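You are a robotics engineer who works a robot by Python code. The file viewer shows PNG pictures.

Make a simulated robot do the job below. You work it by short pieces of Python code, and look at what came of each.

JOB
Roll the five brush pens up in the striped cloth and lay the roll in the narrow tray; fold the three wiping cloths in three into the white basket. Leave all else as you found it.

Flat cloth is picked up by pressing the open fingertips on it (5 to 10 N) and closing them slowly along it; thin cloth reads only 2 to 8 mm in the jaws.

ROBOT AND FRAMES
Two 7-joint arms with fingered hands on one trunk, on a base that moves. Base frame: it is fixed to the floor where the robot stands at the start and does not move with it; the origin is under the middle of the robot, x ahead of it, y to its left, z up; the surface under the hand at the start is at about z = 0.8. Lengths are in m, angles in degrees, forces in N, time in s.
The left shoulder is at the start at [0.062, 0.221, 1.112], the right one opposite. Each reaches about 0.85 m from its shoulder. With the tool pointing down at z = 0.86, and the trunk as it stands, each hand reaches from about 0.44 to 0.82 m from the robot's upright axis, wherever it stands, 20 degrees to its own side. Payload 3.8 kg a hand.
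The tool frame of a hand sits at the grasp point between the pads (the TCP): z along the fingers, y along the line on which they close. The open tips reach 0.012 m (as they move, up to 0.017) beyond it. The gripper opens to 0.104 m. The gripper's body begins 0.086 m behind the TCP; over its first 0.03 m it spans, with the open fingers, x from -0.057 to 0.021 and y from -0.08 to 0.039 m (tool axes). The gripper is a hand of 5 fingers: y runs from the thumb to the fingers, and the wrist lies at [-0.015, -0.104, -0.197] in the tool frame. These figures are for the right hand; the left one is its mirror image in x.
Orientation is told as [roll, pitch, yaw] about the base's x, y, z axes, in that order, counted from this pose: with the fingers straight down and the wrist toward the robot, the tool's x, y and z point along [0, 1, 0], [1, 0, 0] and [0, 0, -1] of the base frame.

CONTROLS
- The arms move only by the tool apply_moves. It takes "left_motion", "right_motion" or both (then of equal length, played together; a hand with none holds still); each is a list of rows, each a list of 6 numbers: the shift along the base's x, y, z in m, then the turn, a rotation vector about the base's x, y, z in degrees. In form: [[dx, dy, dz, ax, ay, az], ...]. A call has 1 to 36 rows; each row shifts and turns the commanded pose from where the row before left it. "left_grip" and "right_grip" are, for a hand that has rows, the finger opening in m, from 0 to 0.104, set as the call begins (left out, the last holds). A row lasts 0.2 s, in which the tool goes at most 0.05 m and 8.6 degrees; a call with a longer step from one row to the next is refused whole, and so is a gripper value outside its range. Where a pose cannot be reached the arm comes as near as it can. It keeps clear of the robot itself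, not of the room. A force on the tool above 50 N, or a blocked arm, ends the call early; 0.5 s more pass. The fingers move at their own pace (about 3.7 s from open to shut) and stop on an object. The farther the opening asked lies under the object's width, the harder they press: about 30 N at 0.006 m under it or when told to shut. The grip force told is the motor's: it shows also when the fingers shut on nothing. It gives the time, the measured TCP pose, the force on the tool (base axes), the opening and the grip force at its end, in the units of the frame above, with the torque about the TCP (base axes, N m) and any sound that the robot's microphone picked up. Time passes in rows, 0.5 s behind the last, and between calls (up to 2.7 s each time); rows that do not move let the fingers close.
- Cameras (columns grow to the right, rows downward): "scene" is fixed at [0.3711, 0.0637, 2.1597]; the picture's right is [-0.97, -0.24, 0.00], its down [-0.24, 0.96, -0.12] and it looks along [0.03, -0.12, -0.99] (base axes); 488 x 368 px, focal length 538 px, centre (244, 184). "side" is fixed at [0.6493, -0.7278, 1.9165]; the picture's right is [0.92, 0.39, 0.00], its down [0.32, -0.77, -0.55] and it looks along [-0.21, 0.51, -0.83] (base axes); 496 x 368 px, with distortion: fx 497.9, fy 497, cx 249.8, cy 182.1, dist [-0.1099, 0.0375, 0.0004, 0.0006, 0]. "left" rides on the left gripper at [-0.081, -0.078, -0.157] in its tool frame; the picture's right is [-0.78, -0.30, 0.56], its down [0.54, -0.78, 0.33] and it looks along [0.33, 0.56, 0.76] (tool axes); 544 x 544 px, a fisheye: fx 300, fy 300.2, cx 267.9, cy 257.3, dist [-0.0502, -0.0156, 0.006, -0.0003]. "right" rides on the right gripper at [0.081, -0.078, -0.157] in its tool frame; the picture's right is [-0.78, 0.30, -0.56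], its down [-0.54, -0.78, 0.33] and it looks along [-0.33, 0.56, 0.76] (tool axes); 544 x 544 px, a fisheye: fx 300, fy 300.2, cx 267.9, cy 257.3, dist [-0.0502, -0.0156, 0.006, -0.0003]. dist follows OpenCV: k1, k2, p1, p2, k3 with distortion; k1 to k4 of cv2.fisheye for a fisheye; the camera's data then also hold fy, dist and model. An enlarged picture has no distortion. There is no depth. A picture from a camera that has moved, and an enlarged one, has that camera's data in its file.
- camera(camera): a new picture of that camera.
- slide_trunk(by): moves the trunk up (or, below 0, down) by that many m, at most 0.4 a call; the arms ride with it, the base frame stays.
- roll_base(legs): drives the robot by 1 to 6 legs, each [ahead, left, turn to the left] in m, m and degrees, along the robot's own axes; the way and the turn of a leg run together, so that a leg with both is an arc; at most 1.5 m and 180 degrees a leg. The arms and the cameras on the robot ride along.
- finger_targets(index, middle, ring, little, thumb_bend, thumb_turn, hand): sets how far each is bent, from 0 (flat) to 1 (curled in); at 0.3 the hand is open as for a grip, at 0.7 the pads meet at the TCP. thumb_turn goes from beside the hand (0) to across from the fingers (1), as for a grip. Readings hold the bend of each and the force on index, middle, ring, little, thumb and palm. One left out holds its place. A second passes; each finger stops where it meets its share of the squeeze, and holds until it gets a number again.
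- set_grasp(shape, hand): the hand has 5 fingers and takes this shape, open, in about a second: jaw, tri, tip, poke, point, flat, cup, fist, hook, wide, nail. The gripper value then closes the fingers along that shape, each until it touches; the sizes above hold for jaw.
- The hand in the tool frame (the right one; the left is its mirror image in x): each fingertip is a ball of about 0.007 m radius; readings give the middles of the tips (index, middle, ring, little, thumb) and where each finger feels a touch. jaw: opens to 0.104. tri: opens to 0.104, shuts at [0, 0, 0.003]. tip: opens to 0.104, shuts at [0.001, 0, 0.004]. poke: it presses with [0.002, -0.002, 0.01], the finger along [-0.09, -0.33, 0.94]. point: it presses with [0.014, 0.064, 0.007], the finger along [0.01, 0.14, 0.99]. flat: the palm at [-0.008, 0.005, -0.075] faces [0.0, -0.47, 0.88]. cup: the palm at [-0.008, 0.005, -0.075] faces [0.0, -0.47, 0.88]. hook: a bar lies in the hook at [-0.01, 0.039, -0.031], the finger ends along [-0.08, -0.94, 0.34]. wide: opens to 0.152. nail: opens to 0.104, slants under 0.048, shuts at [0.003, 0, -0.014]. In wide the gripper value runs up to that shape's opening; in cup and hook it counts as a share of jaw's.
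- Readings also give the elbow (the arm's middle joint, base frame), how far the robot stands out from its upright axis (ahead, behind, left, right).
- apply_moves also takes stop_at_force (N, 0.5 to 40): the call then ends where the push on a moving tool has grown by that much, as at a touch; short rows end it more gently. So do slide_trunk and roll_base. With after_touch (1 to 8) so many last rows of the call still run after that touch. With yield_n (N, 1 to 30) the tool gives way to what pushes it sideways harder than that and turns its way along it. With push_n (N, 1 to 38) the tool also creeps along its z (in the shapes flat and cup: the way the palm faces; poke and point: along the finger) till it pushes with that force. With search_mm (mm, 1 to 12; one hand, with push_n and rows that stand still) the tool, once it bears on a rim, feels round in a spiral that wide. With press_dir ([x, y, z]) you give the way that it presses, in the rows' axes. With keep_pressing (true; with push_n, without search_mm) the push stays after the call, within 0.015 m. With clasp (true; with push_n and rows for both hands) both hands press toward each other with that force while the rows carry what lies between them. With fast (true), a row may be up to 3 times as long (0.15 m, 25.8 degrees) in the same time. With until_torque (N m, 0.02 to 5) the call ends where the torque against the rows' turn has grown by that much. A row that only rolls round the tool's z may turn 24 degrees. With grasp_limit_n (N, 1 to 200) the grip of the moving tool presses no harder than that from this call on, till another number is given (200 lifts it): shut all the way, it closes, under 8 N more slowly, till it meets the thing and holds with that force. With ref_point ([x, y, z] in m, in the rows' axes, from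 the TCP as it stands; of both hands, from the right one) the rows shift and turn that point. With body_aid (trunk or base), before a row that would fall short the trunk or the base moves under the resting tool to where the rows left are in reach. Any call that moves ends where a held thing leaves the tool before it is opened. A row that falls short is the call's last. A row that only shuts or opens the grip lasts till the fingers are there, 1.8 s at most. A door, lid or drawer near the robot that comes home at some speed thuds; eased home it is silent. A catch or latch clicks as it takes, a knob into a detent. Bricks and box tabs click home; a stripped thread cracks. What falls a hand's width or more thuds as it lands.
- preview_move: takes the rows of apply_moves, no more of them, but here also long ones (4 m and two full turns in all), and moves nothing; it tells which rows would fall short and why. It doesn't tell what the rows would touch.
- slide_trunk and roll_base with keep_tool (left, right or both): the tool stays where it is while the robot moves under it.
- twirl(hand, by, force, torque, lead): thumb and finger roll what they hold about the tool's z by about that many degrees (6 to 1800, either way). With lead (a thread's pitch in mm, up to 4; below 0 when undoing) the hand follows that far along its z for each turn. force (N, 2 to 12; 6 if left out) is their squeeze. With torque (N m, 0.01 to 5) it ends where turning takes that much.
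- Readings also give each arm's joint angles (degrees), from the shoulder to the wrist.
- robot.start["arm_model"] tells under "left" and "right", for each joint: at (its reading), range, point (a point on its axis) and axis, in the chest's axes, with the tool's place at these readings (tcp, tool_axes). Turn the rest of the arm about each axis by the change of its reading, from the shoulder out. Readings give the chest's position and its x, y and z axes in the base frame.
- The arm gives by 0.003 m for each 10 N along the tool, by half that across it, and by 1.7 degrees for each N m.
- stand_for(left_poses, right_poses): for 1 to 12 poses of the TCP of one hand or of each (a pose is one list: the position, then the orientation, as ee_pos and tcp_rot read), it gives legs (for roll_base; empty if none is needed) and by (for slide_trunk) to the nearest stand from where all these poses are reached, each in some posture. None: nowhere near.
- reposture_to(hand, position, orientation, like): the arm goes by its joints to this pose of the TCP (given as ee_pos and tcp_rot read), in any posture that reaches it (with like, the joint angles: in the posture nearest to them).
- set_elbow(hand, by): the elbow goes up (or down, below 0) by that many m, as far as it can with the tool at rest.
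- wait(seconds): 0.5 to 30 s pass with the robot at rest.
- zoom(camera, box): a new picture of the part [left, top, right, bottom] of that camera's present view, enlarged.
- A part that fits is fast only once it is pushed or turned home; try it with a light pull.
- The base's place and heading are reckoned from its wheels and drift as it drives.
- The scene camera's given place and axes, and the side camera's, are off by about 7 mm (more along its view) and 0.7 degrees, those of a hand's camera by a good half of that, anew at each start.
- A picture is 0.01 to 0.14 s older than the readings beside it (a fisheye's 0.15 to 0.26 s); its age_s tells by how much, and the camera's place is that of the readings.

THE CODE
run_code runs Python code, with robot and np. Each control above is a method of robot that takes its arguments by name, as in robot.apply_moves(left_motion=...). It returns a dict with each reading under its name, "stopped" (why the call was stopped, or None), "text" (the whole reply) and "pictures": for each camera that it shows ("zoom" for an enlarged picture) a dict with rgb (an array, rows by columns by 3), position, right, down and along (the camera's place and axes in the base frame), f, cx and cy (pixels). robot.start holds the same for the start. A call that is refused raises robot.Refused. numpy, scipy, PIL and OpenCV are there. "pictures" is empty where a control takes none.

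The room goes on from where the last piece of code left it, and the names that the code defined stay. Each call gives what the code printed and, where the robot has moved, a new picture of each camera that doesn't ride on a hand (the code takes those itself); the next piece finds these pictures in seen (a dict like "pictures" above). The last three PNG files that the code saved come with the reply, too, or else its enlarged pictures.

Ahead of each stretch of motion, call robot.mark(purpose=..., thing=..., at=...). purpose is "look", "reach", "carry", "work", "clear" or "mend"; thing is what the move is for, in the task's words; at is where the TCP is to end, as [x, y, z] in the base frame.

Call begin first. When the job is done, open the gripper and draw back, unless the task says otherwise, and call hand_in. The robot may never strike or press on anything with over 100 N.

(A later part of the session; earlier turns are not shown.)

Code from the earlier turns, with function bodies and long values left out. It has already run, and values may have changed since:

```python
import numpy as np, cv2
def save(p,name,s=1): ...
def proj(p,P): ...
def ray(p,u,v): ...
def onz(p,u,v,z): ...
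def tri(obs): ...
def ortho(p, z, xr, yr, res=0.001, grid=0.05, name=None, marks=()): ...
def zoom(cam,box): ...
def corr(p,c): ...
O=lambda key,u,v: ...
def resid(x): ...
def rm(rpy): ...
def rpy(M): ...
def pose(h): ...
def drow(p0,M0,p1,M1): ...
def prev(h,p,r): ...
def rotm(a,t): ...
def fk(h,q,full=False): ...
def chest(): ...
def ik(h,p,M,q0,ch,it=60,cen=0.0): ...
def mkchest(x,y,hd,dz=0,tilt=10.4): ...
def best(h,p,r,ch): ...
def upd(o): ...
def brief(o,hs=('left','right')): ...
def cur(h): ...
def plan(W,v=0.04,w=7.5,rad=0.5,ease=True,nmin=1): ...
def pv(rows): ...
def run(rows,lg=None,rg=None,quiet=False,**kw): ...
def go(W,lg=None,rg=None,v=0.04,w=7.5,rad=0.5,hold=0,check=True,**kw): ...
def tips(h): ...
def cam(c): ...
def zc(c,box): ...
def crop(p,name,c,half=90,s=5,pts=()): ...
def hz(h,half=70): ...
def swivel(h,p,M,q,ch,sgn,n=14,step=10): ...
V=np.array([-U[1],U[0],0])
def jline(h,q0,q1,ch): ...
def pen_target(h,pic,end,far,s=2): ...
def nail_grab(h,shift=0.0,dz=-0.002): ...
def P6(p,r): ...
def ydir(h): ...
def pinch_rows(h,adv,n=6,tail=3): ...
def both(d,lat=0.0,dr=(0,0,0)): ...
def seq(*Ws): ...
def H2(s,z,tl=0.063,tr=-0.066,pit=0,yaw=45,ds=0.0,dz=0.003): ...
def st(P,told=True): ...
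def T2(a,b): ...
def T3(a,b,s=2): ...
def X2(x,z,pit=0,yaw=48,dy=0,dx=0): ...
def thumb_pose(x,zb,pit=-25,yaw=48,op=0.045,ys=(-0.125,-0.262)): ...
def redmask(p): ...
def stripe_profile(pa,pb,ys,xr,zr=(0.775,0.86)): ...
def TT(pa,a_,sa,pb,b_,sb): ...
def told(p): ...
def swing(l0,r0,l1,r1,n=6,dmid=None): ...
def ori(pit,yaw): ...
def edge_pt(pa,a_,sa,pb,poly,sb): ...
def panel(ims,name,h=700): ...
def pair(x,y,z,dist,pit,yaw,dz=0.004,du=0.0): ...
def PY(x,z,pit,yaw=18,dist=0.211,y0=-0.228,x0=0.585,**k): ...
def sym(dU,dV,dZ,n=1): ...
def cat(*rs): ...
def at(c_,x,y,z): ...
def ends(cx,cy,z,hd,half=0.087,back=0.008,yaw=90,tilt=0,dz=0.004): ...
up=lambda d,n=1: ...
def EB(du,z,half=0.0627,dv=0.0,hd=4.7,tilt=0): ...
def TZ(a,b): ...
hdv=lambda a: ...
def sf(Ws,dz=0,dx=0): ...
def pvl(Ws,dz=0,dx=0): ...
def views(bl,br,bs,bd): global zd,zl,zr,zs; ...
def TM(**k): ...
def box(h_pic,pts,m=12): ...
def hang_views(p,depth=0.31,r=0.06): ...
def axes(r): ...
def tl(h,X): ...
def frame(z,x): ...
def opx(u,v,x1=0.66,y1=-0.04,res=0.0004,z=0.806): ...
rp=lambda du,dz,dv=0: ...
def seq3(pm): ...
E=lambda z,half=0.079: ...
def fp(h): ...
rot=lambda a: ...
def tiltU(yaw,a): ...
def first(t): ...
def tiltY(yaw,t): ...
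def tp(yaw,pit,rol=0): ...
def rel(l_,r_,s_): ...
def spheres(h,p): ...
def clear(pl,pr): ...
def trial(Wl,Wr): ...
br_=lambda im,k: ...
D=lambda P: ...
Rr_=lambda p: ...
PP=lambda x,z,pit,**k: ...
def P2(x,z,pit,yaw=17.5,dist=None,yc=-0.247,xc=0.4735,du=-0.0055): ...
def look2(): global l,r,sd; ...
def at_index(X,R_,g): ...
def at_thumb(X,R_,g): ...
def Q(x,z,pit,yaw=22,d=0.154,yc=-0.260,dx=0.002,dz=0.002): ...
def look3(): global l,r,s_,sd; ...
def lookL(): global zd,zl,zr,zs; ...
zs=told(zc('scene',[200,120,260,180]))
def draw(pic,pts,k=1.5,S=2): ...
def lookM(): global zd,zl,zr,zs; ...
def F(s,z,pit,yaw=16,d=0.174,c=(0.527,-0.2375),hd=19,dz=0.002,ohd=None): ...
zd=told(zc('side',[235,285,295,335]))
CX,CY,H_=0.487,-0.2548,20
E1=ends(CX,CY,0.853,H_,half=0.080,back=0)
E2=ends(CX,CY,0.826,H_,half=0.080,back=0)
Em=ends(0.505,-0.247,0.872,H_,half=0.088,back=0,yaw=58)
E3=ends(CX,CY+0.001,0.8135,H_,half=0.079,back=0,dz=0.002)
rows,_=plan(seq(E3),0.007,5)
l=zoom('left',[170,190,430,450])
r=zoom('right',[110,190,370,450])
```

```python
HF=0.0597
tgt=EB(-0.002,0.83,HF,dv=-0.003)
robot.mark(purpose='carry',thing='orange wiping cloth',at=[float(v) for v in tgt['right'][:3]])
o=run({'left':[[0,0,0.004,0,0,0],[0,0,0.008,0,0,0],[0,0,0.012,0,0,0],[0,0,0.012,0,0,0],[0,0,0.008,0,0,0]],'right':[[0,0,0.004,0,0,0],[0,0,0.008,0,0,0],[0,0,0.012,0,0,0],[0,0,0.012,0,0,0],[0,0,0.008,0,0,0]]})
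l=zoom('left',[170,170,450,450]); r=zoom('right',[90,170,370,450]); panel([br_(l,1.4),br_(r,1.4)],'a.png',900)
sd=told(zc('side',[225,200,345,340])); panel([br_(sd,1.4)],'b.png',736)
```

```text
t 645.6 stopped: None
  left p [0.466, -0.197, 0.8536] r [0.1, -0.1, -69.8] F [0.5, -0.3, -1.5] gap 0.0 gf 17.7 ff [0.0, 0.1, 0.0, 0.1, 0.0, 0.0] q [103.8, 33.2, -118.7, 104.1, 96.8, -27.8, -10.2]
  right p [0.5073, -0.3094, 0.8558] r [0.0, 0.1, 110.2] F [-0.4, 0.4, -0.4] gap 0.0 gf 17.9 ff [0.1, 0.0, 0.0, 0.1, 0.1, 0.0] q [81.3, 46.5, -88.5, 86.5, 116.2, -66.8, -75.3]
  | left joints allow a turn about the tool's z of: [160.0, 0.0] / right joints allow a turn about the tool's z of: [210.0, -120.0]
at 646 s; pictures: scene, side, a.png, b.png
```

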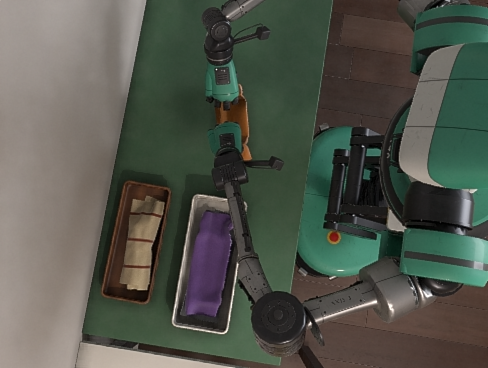

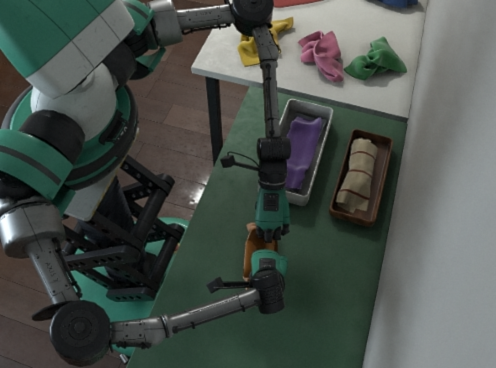

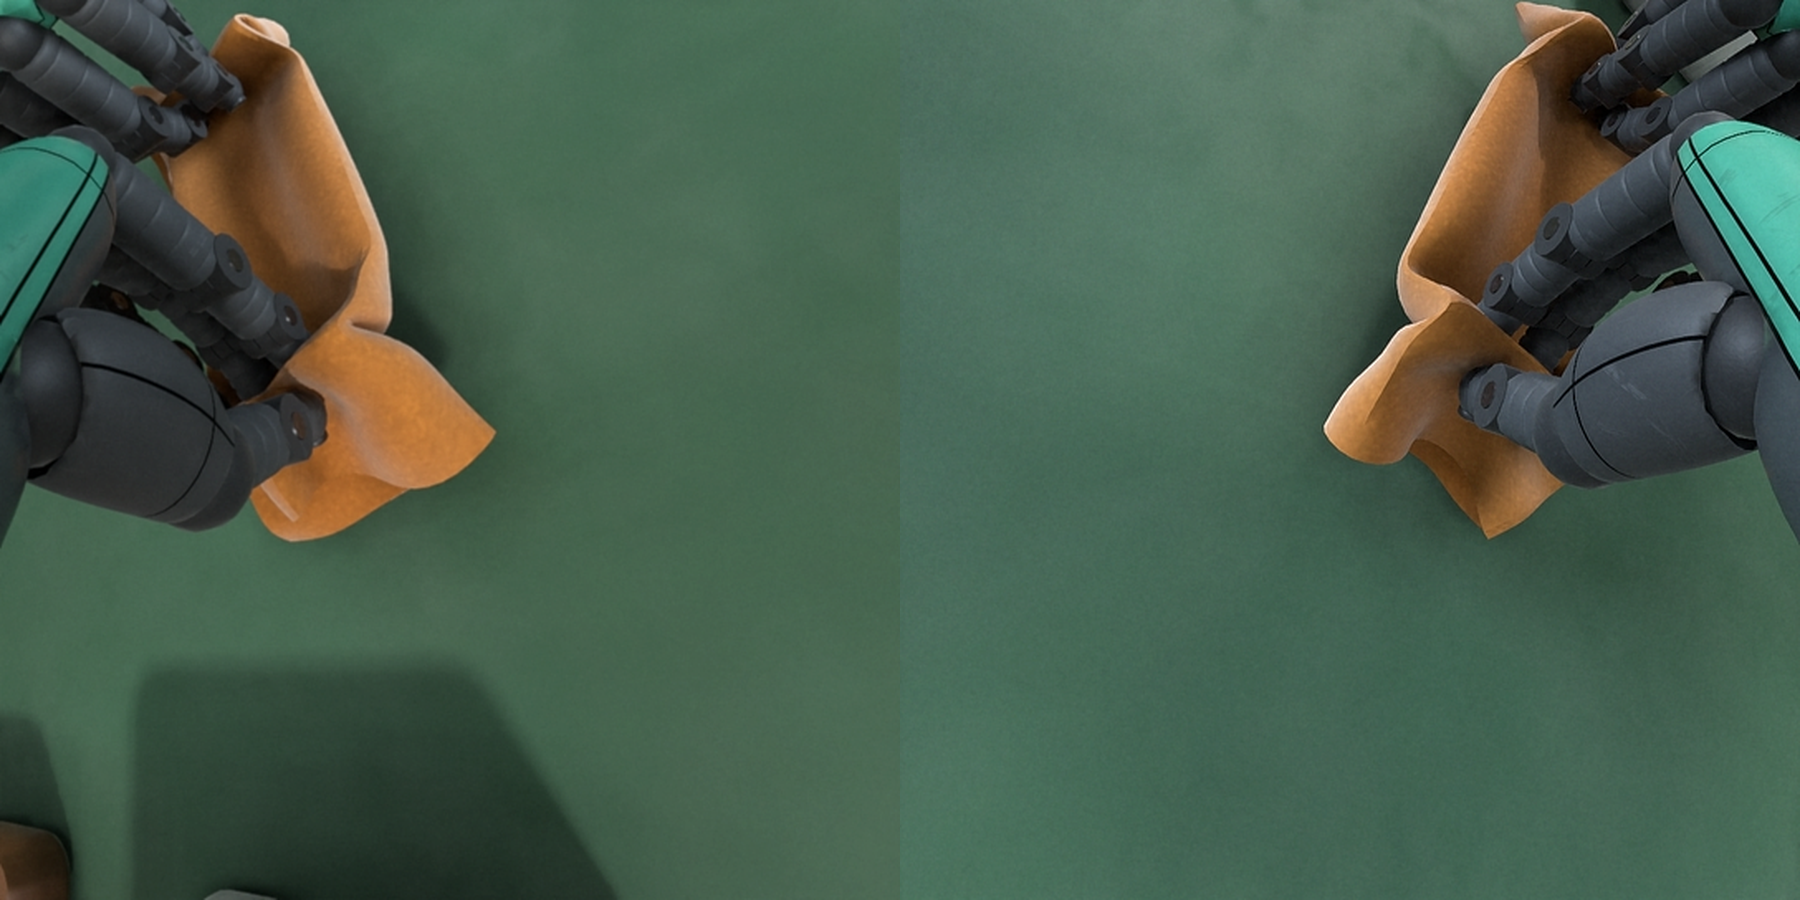

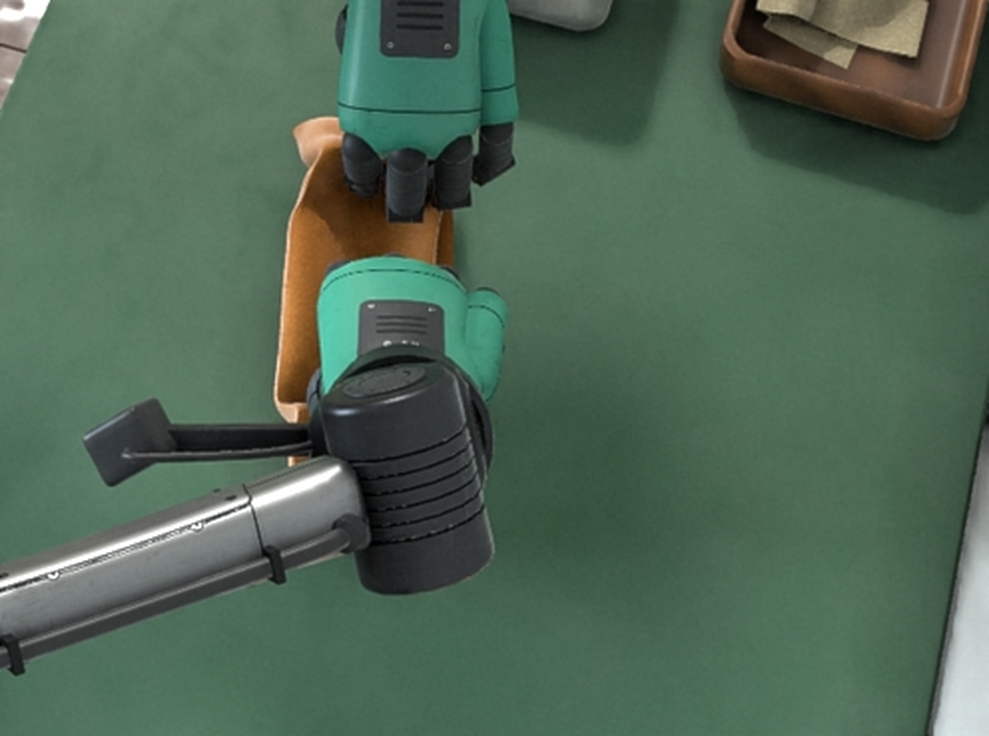

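```python
S=seq(ends(0.482,-0.232,0.905,18,half=HF,back=0,dz=0.002),ends(0.465,-0.10,0.922,11,half=HF,back=0),EB(-0.002,0.915,HF,dv=-0.02),EB(-0.002,0.885,HF,dv=-0.003),EB(-0.002,0.852,HF,dv=-0.003))
o=go(S,v=0.032,w=6)
def lookB():
    global l,r,zs,zd
    l=zoom('left',[150,150,450,450]); r=zoom('right',[90,150,390,450]); panel([br_(l,1.4),br_(r,1.4)],'a.png',900)
    zs=told(zc('scene',[160,180,260,340])); zd=told(zc('side',[245,85,355,215])); panel([br_(zs,1.3),br_(zd,1.4)],'b.png',736)
lookB()
```

```text
preview 15 rows: every row is in reach
t 649.0 stopped: None
  left p [0.4455, 0.1598, 0.8551] r [0.0, 0.0, -85.4] F [0.5, -1.6, -1.2] gap 0.0 gf 17.4 ff [0.0, 0.0, 0.1, 0.0, 0.0, 0.1] q [94.7, 71.3, -107.5, 84.2, 131.0, -67.3, -92.2]
  right p [0.4546, 0.0416, 0.852] r [0.0, 0.0, 94.7] F [-0.3, 1.8, -0.5] gap 0.0 gf 18.1 ff [0.0, 0.1, 0.0, 0.0, 0.0, 0.0] q [83.1, -4.6, -93.9, 62.4, 96.7, -47.7, -29.5]
  | left joints allow a turn about the tool's z of: [110.0, -220.0] / right joints allow a turn about the tool's z of: [100.0, -30.0]
at 649 s; pictures: scene, side, a.png, b.png
```

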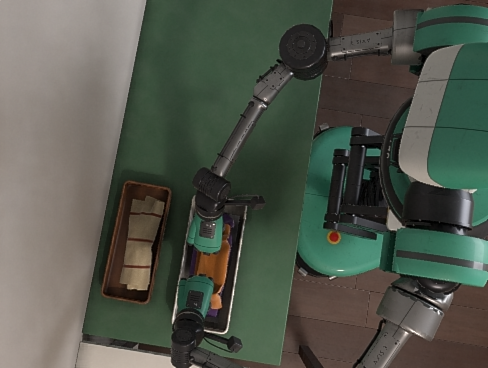

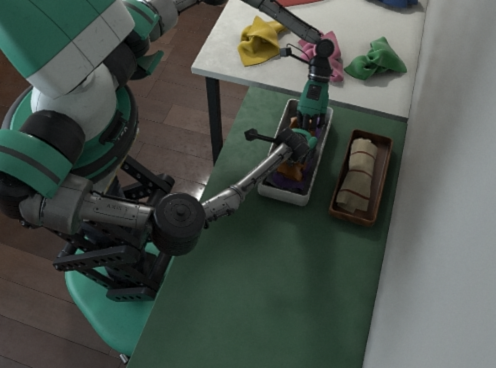

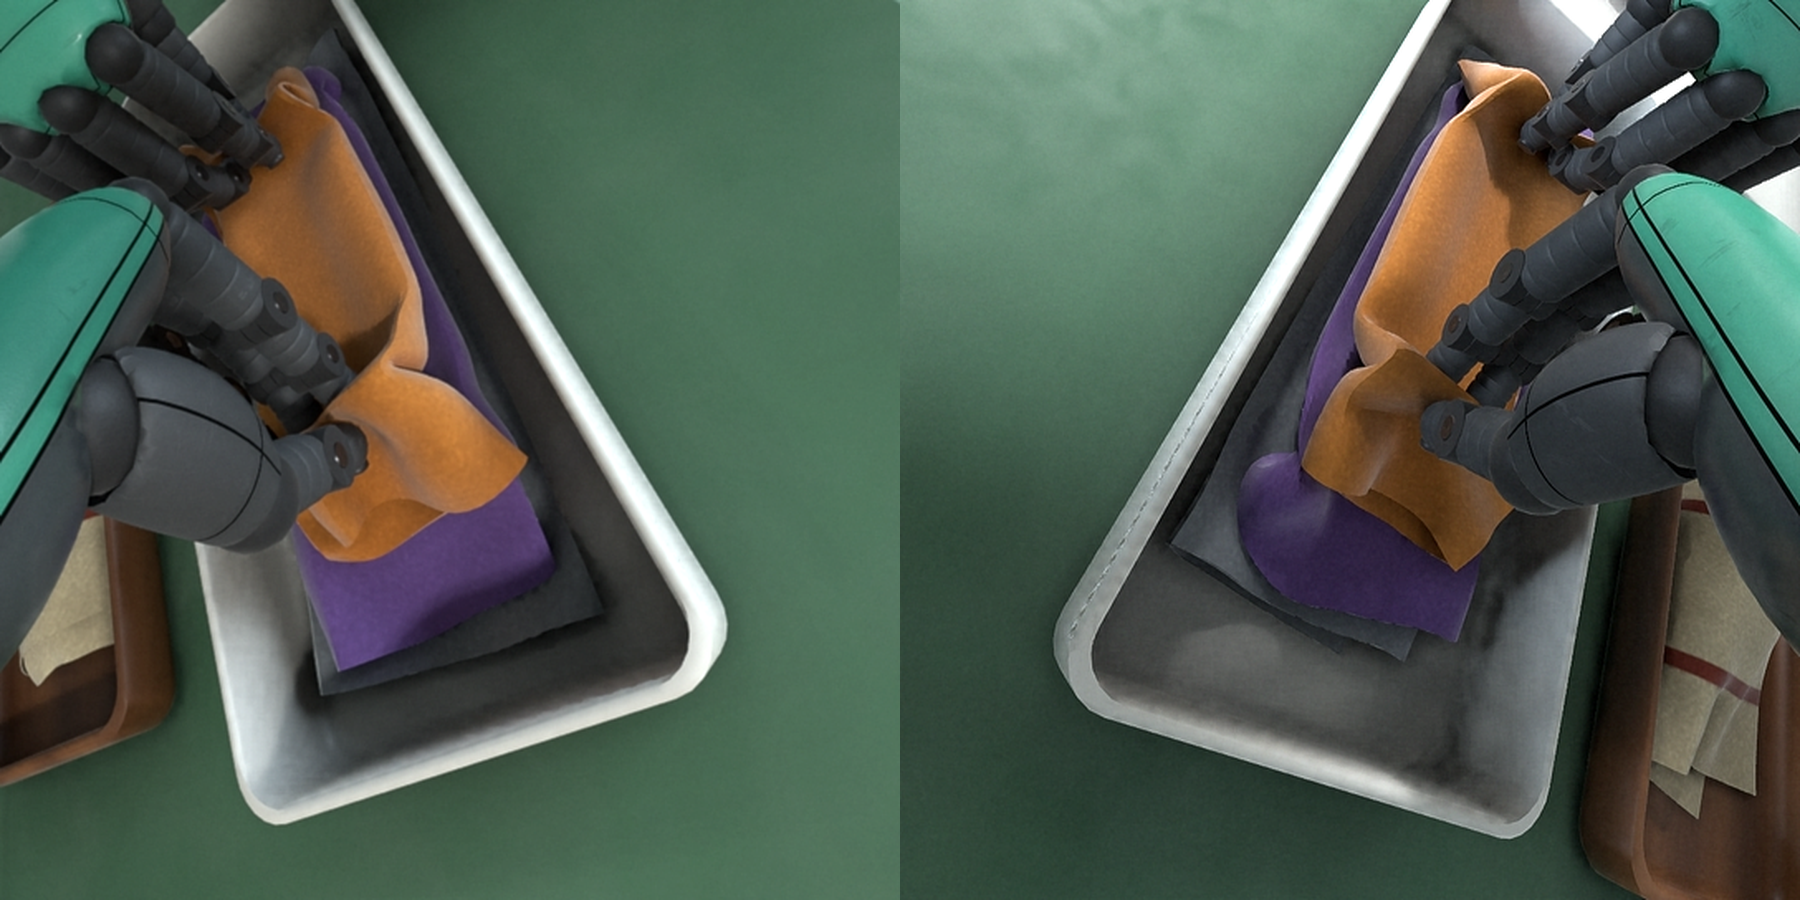

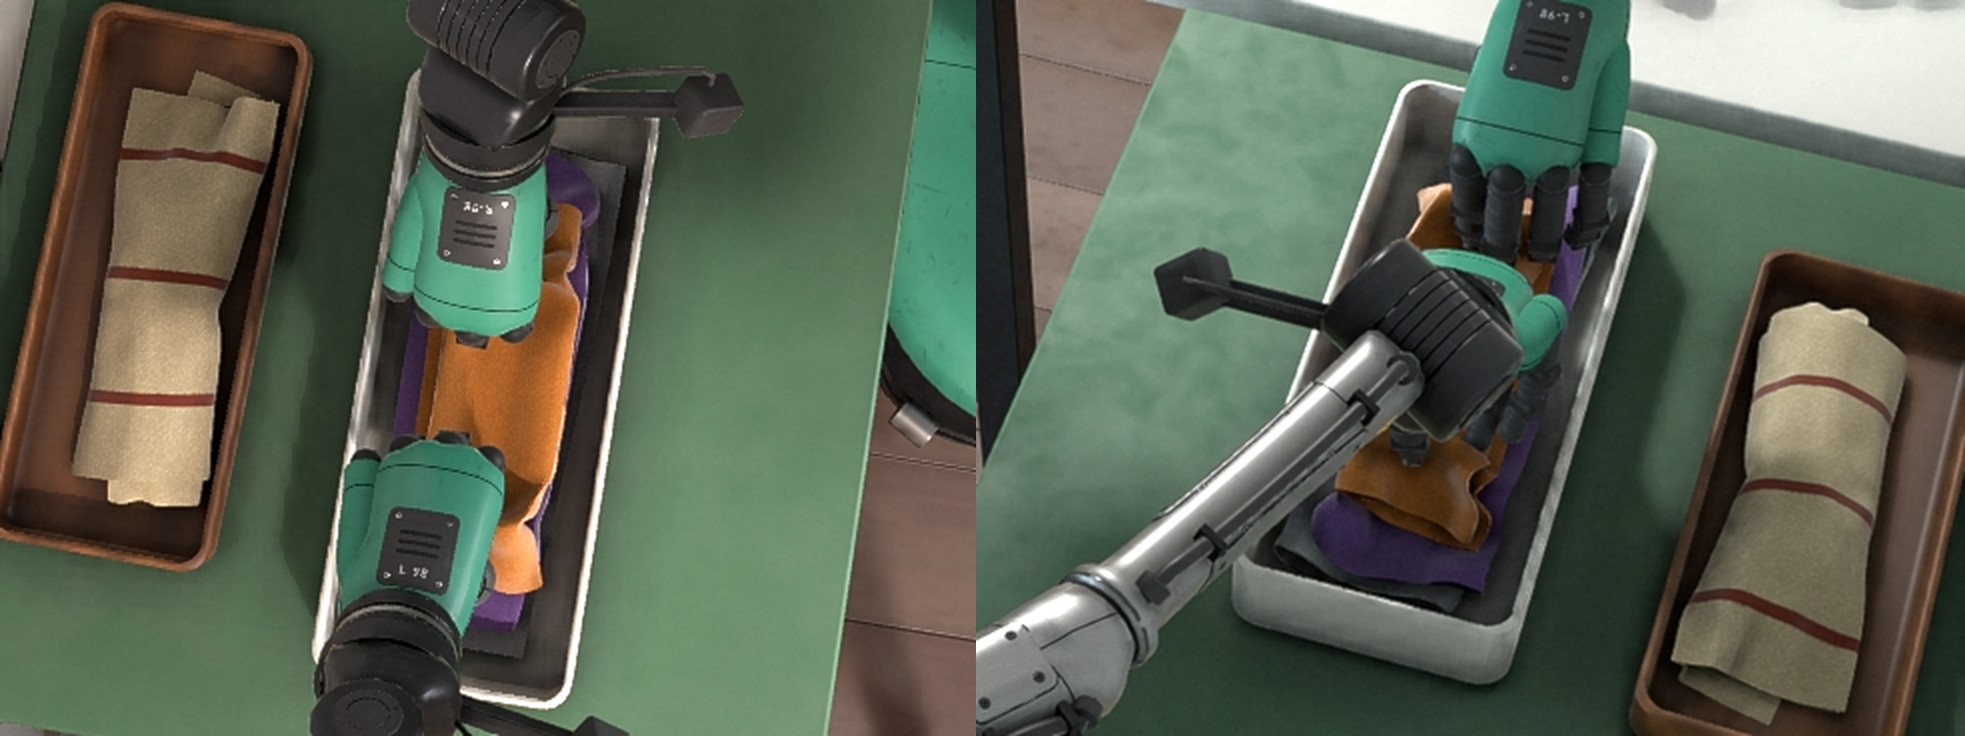

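```python
e=EB(-0.002,0.830,HF,dv=-0.003)
e['left'][3:]=tiltU(-85.3,-7); e['right'][3:]=tiltU(94.7,7); e['left'][2]=0.832
o=go(seq(e),v=0.008,w=3)
o=run(sym(0,0,0,3),push_n=3,press_dir=[0,0,-1])
print(tips('left'),tips('right'))
lookB()
```

```text
preview 5 rows: every row is in reach
t 650.4 stopped: None
  left p [0.4453, 0.1593, 0.8331] r [0.0, -6.8, -85.2] F [0.7, -1.2, -0.2] gap 0.0 gf 18.0 ff [0.0, 0.0, 0.0, 0.1, 0.0, 0.0] q [90.9, 69.4, -109.2, 77.9, 141.3, -67.2, -102.0]
  right p [0.4561, 0.0391, 0.8299] r [0.0, -6.8, 94.6] F [-0.6, 0.7, 1.6] gap 0.0 gf 17.2 ff [0.1, 0.0, 0.1, 0.1, 0.0, 0.0] q [77.4, -0.6, -91.8, 64.5, 97.2, -41.6, -35.4]
  | left joints allow a turn about the tool's z of: [100.0, -60.0] / right joints allow a turn about the tool's z of: [10.0, -30.0]
t 651.3 stopped: None
  left p [0.4453, 0.1592, 0.8301] r [0.1, -6.7, -85.2] F [0.6, -1.6, 0.8] gap 0.0 gf 17.8 ff [0.0, 0.0, 0.0, 0.0, 0.0, 0.0] q [90.5, 69.2, -109.1, 77.6, 141.4, -67.0, -102.4]
  right p [0.456, 0.0391, 0.8294] r [0.0, -6.8, 94.6] F [-0.9, 0.8, 1.9] gap 0.0 gf 18.2 ff [0.0, 0.0, 0.0, 0.0, 0.0, 0.0] q [77.3, -0.7, -91.8, 64.4, 97.2, -41.6, -35.4]
  | left joints allow a turn about the tool's z of: [100.0, -60.0] / right joints allow a turn about the tool's z of: [10.0, -30.0]
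[[0.4397 0.1565 0.8262]
 [0.4553 0.1574 0.8267]
 [0.4719 0.1614 0.8309]
 [0.4885 0.1632 0.8425]
 [0.4448 0.1723 0.8256]] [[0.4483 0.0459 0.8264]
 [0.4663 0.045  0.826 ]
 [0.4831 0.0431 0.8283]
 [0.4994 0.0426 0.8416]
 [0.4572 0.0289 0.8256]]
at 651 s; pictures: scene, side, a.png, b.png
```

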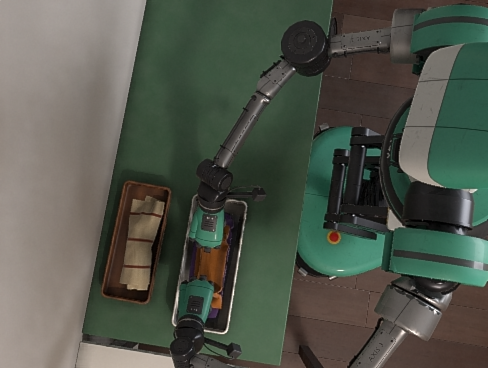

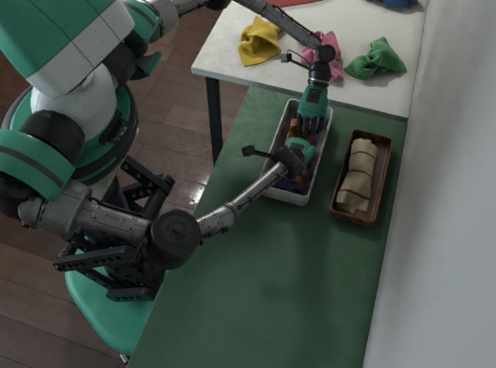

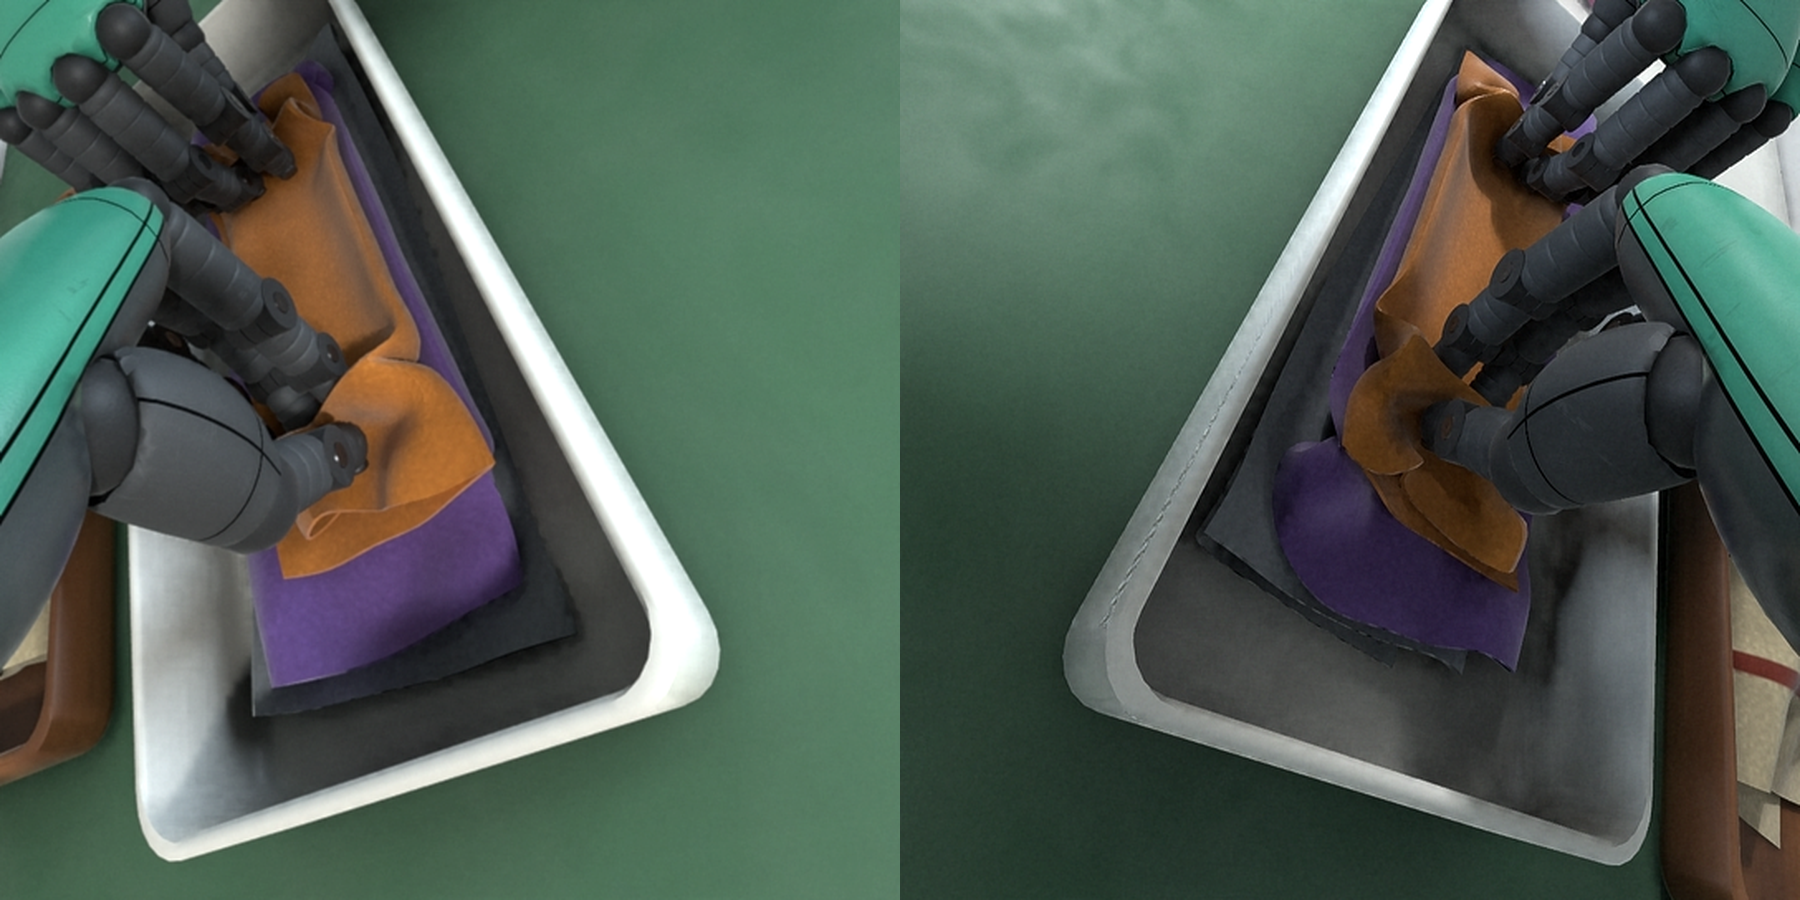

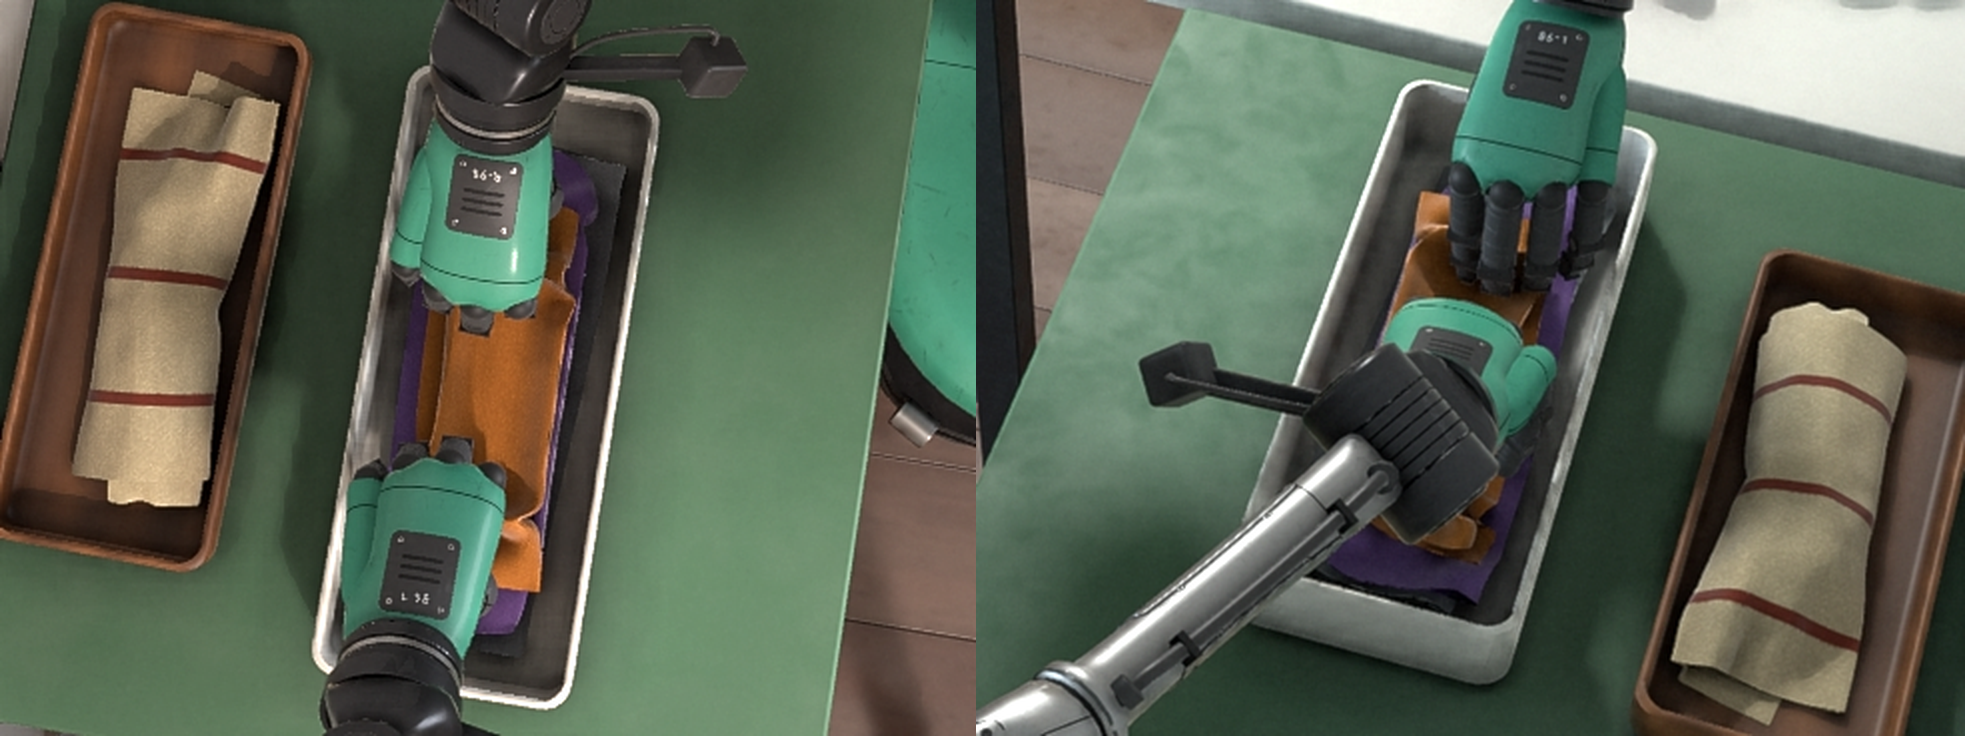

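```python
robot.mark(purpose='work',thing='orange wiping cloth',at=[float(v) for v in cur('right')[:3]-V*0.019])
o=run(cat(sym(0,0.0027,0,7),sym(0,0,0,1)),lg=0.044,rg=0.044,push_n=3,press_dir=[0,0,-1])
print(tips('left'),tips('right'))
lookB()
```

```text
t 653.5 stopped: None
  left p [0.444, 0.1777, 0.8258] r [0.2, -7.3, -85.3] F [0.2, -0.7, 1.0] gap 0.0261 gf 1.8 ff [0.1, 0.0, 0.1, 0.0, 0.1, 0.0] q [88.8, 68.9, -108.2, 73.6, 142.7, -69.4, -105.7]
  right p [0.457, 0.0197, 0.8264] r [0.0, -6.8, 94.5] F [-0.3, 0.5, 1.1] gap 0.0261 gf 2.1 ff [0.1, 0.1, 0.0, 0.1, 0.0, 0.0] q [77.0, 3.2, -91.8, 68.5, 96.5, -41.4, -35.1]
  | left joints allow a turn about the tool's z of: [90.0, -60.0] / right joints allow a turn about the tool's z of: [10.0, -40.0]
[[0.44   0.1587 0.8241]
 [0.4572 0.1595 0.8245]
 [0.4734 0.1643 0.8279]
 [0.4881 0.1655 0.8398]
 [0.443  0.1925 0.8231]] [[0.4497 0.0356 0.8256]
 [0.4665 0.0408 0.8251]
 [0.4832 0.0373 0.8268]
 [0.4986 0.04   0.8396]
 [0.4567 0.003  0.8222]]
at 654 s; pictures: scene, side, a.png, b.png
```

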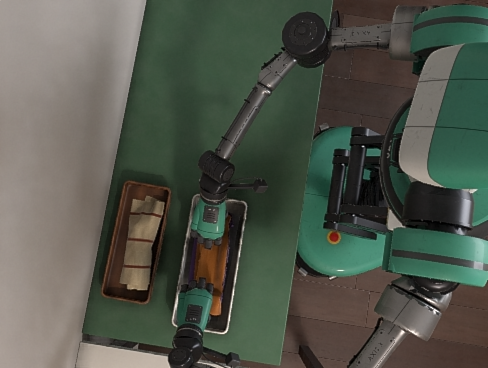

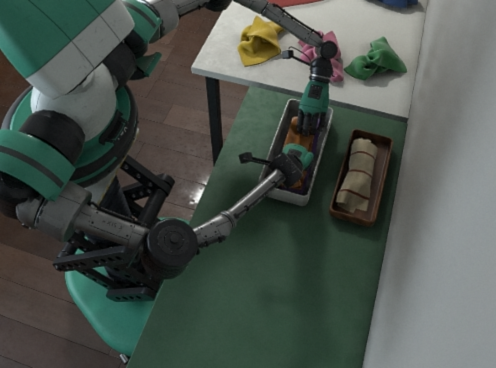

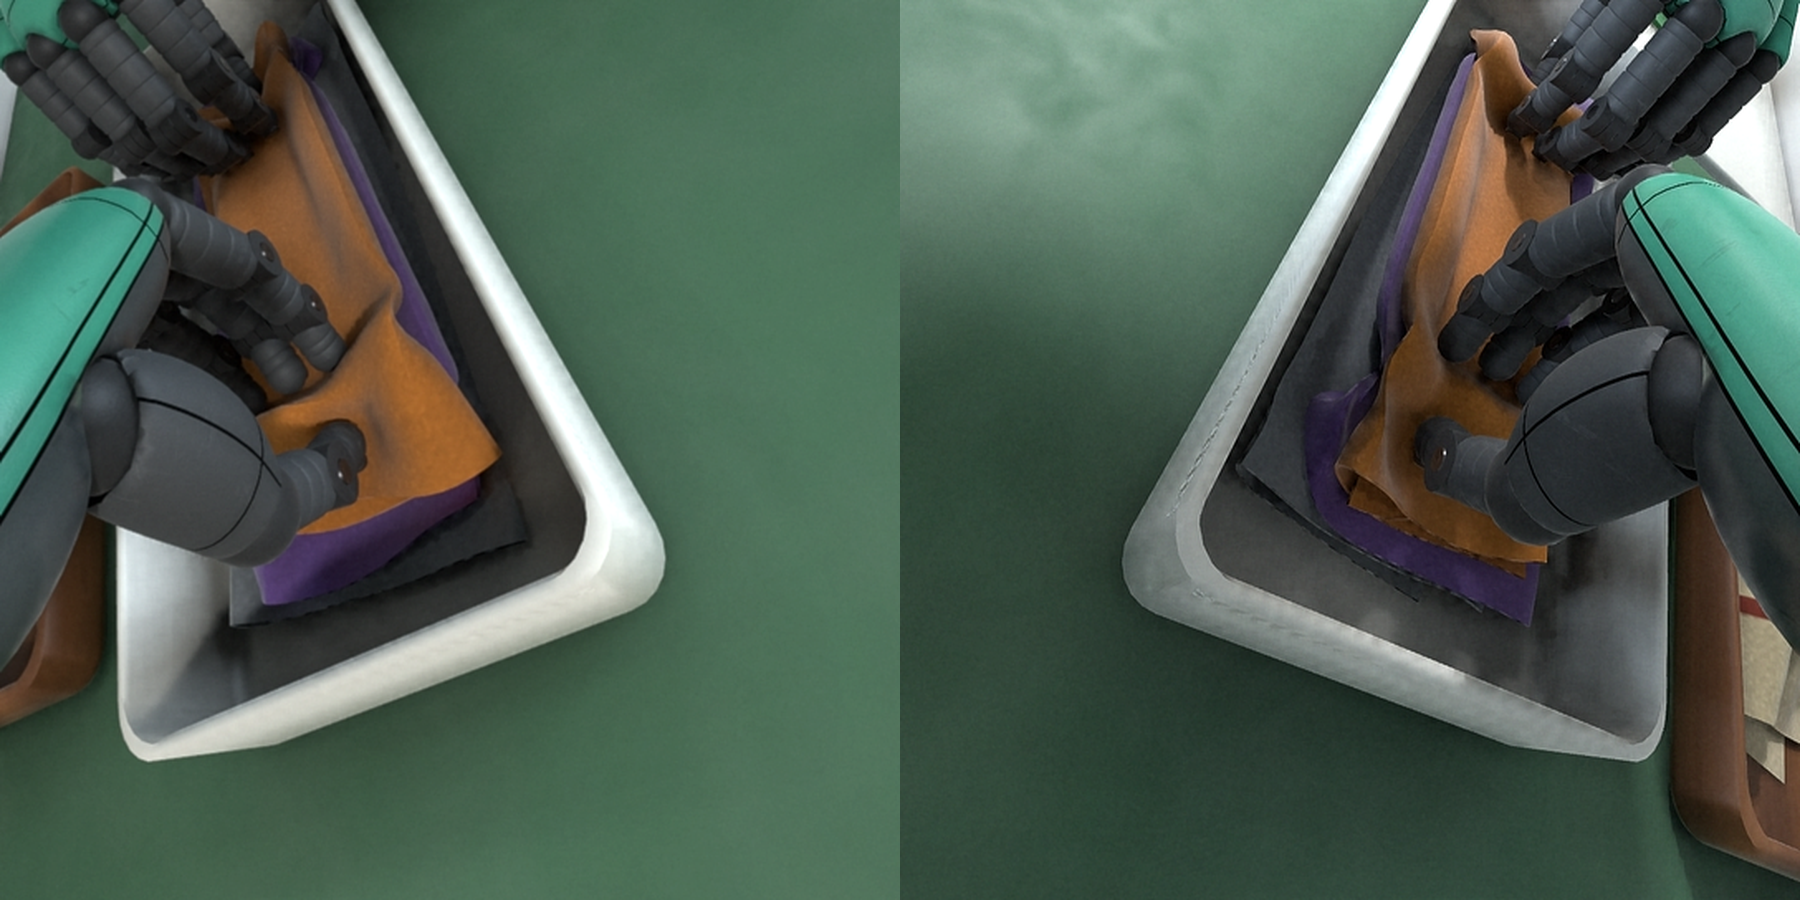

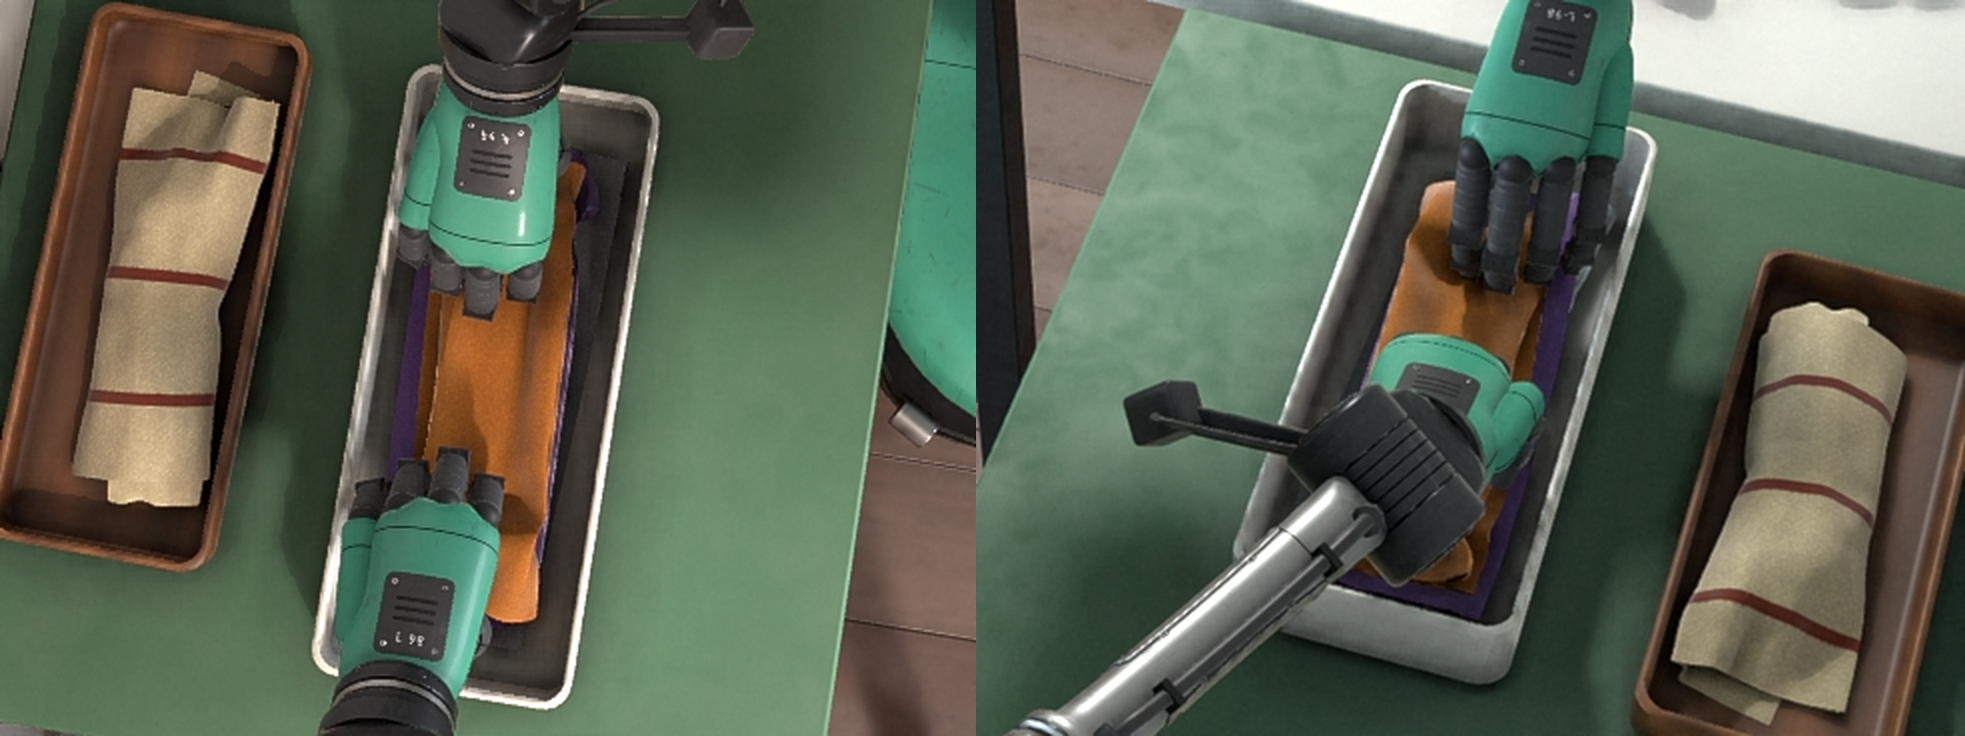

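```python
o=run(cat(sym(0,0.0015,0,3),sym(0,0,0,2)),lg=0.044,rg=0.044,push_n=3,press_dir=[0,0,-1])
print(tips('left'),tips('right'))
lookB()
```

```text
t 655.3 stopped: None
  left p [0.4438, 0.1818, 0.8253] r [0.3, -7.3, -85.3] F [0.6, -2.0, 2.6] gap 0.0238 gf 0.9 ff [0.0, 0.0, 0.1, 0.0, 0.0, 0.1] q [88.4, 68.8, -107.9, 72.7, 143.0, -70.0, -106.4]
  right p [0.4568, 0.0155, 0.8248] r [0.0, -6.8, 94.5] F [-0.3, 0.9, 3.3] gap 0.025 gf 0.7 ff [0.0, 0.1, 0.1, 0.0, 0.0, 0.1] q [76.8, 3.9, -91.8, 69.2, 96.3, -41.3, -35.1]
  | left joints allow a turn about the tool's z of: [90.0, -60.0] / right joints allow a turn about the tool's z of: [10.0, -40.0]
[[0.4398 0.1628 0.8236]
 [0.4567 0.1645 0.8244]
 [0.4728 0.1714 0.8261]
 [0.4872 0.1732 0.8393]
 [0.4419 0.1996 0.8202]] [[ 0.4495  0.0314  0.824 ]
 [ 0.4665  0.0348  0.8236]
 [ 0.4827  0.0307  0.8258]
 [ 0.4985  0.0315  0.8383]
 [ 0.4578 -0.0016  0.8216]]
at 655 s; pictures: scene, side, a.png, b.png
```

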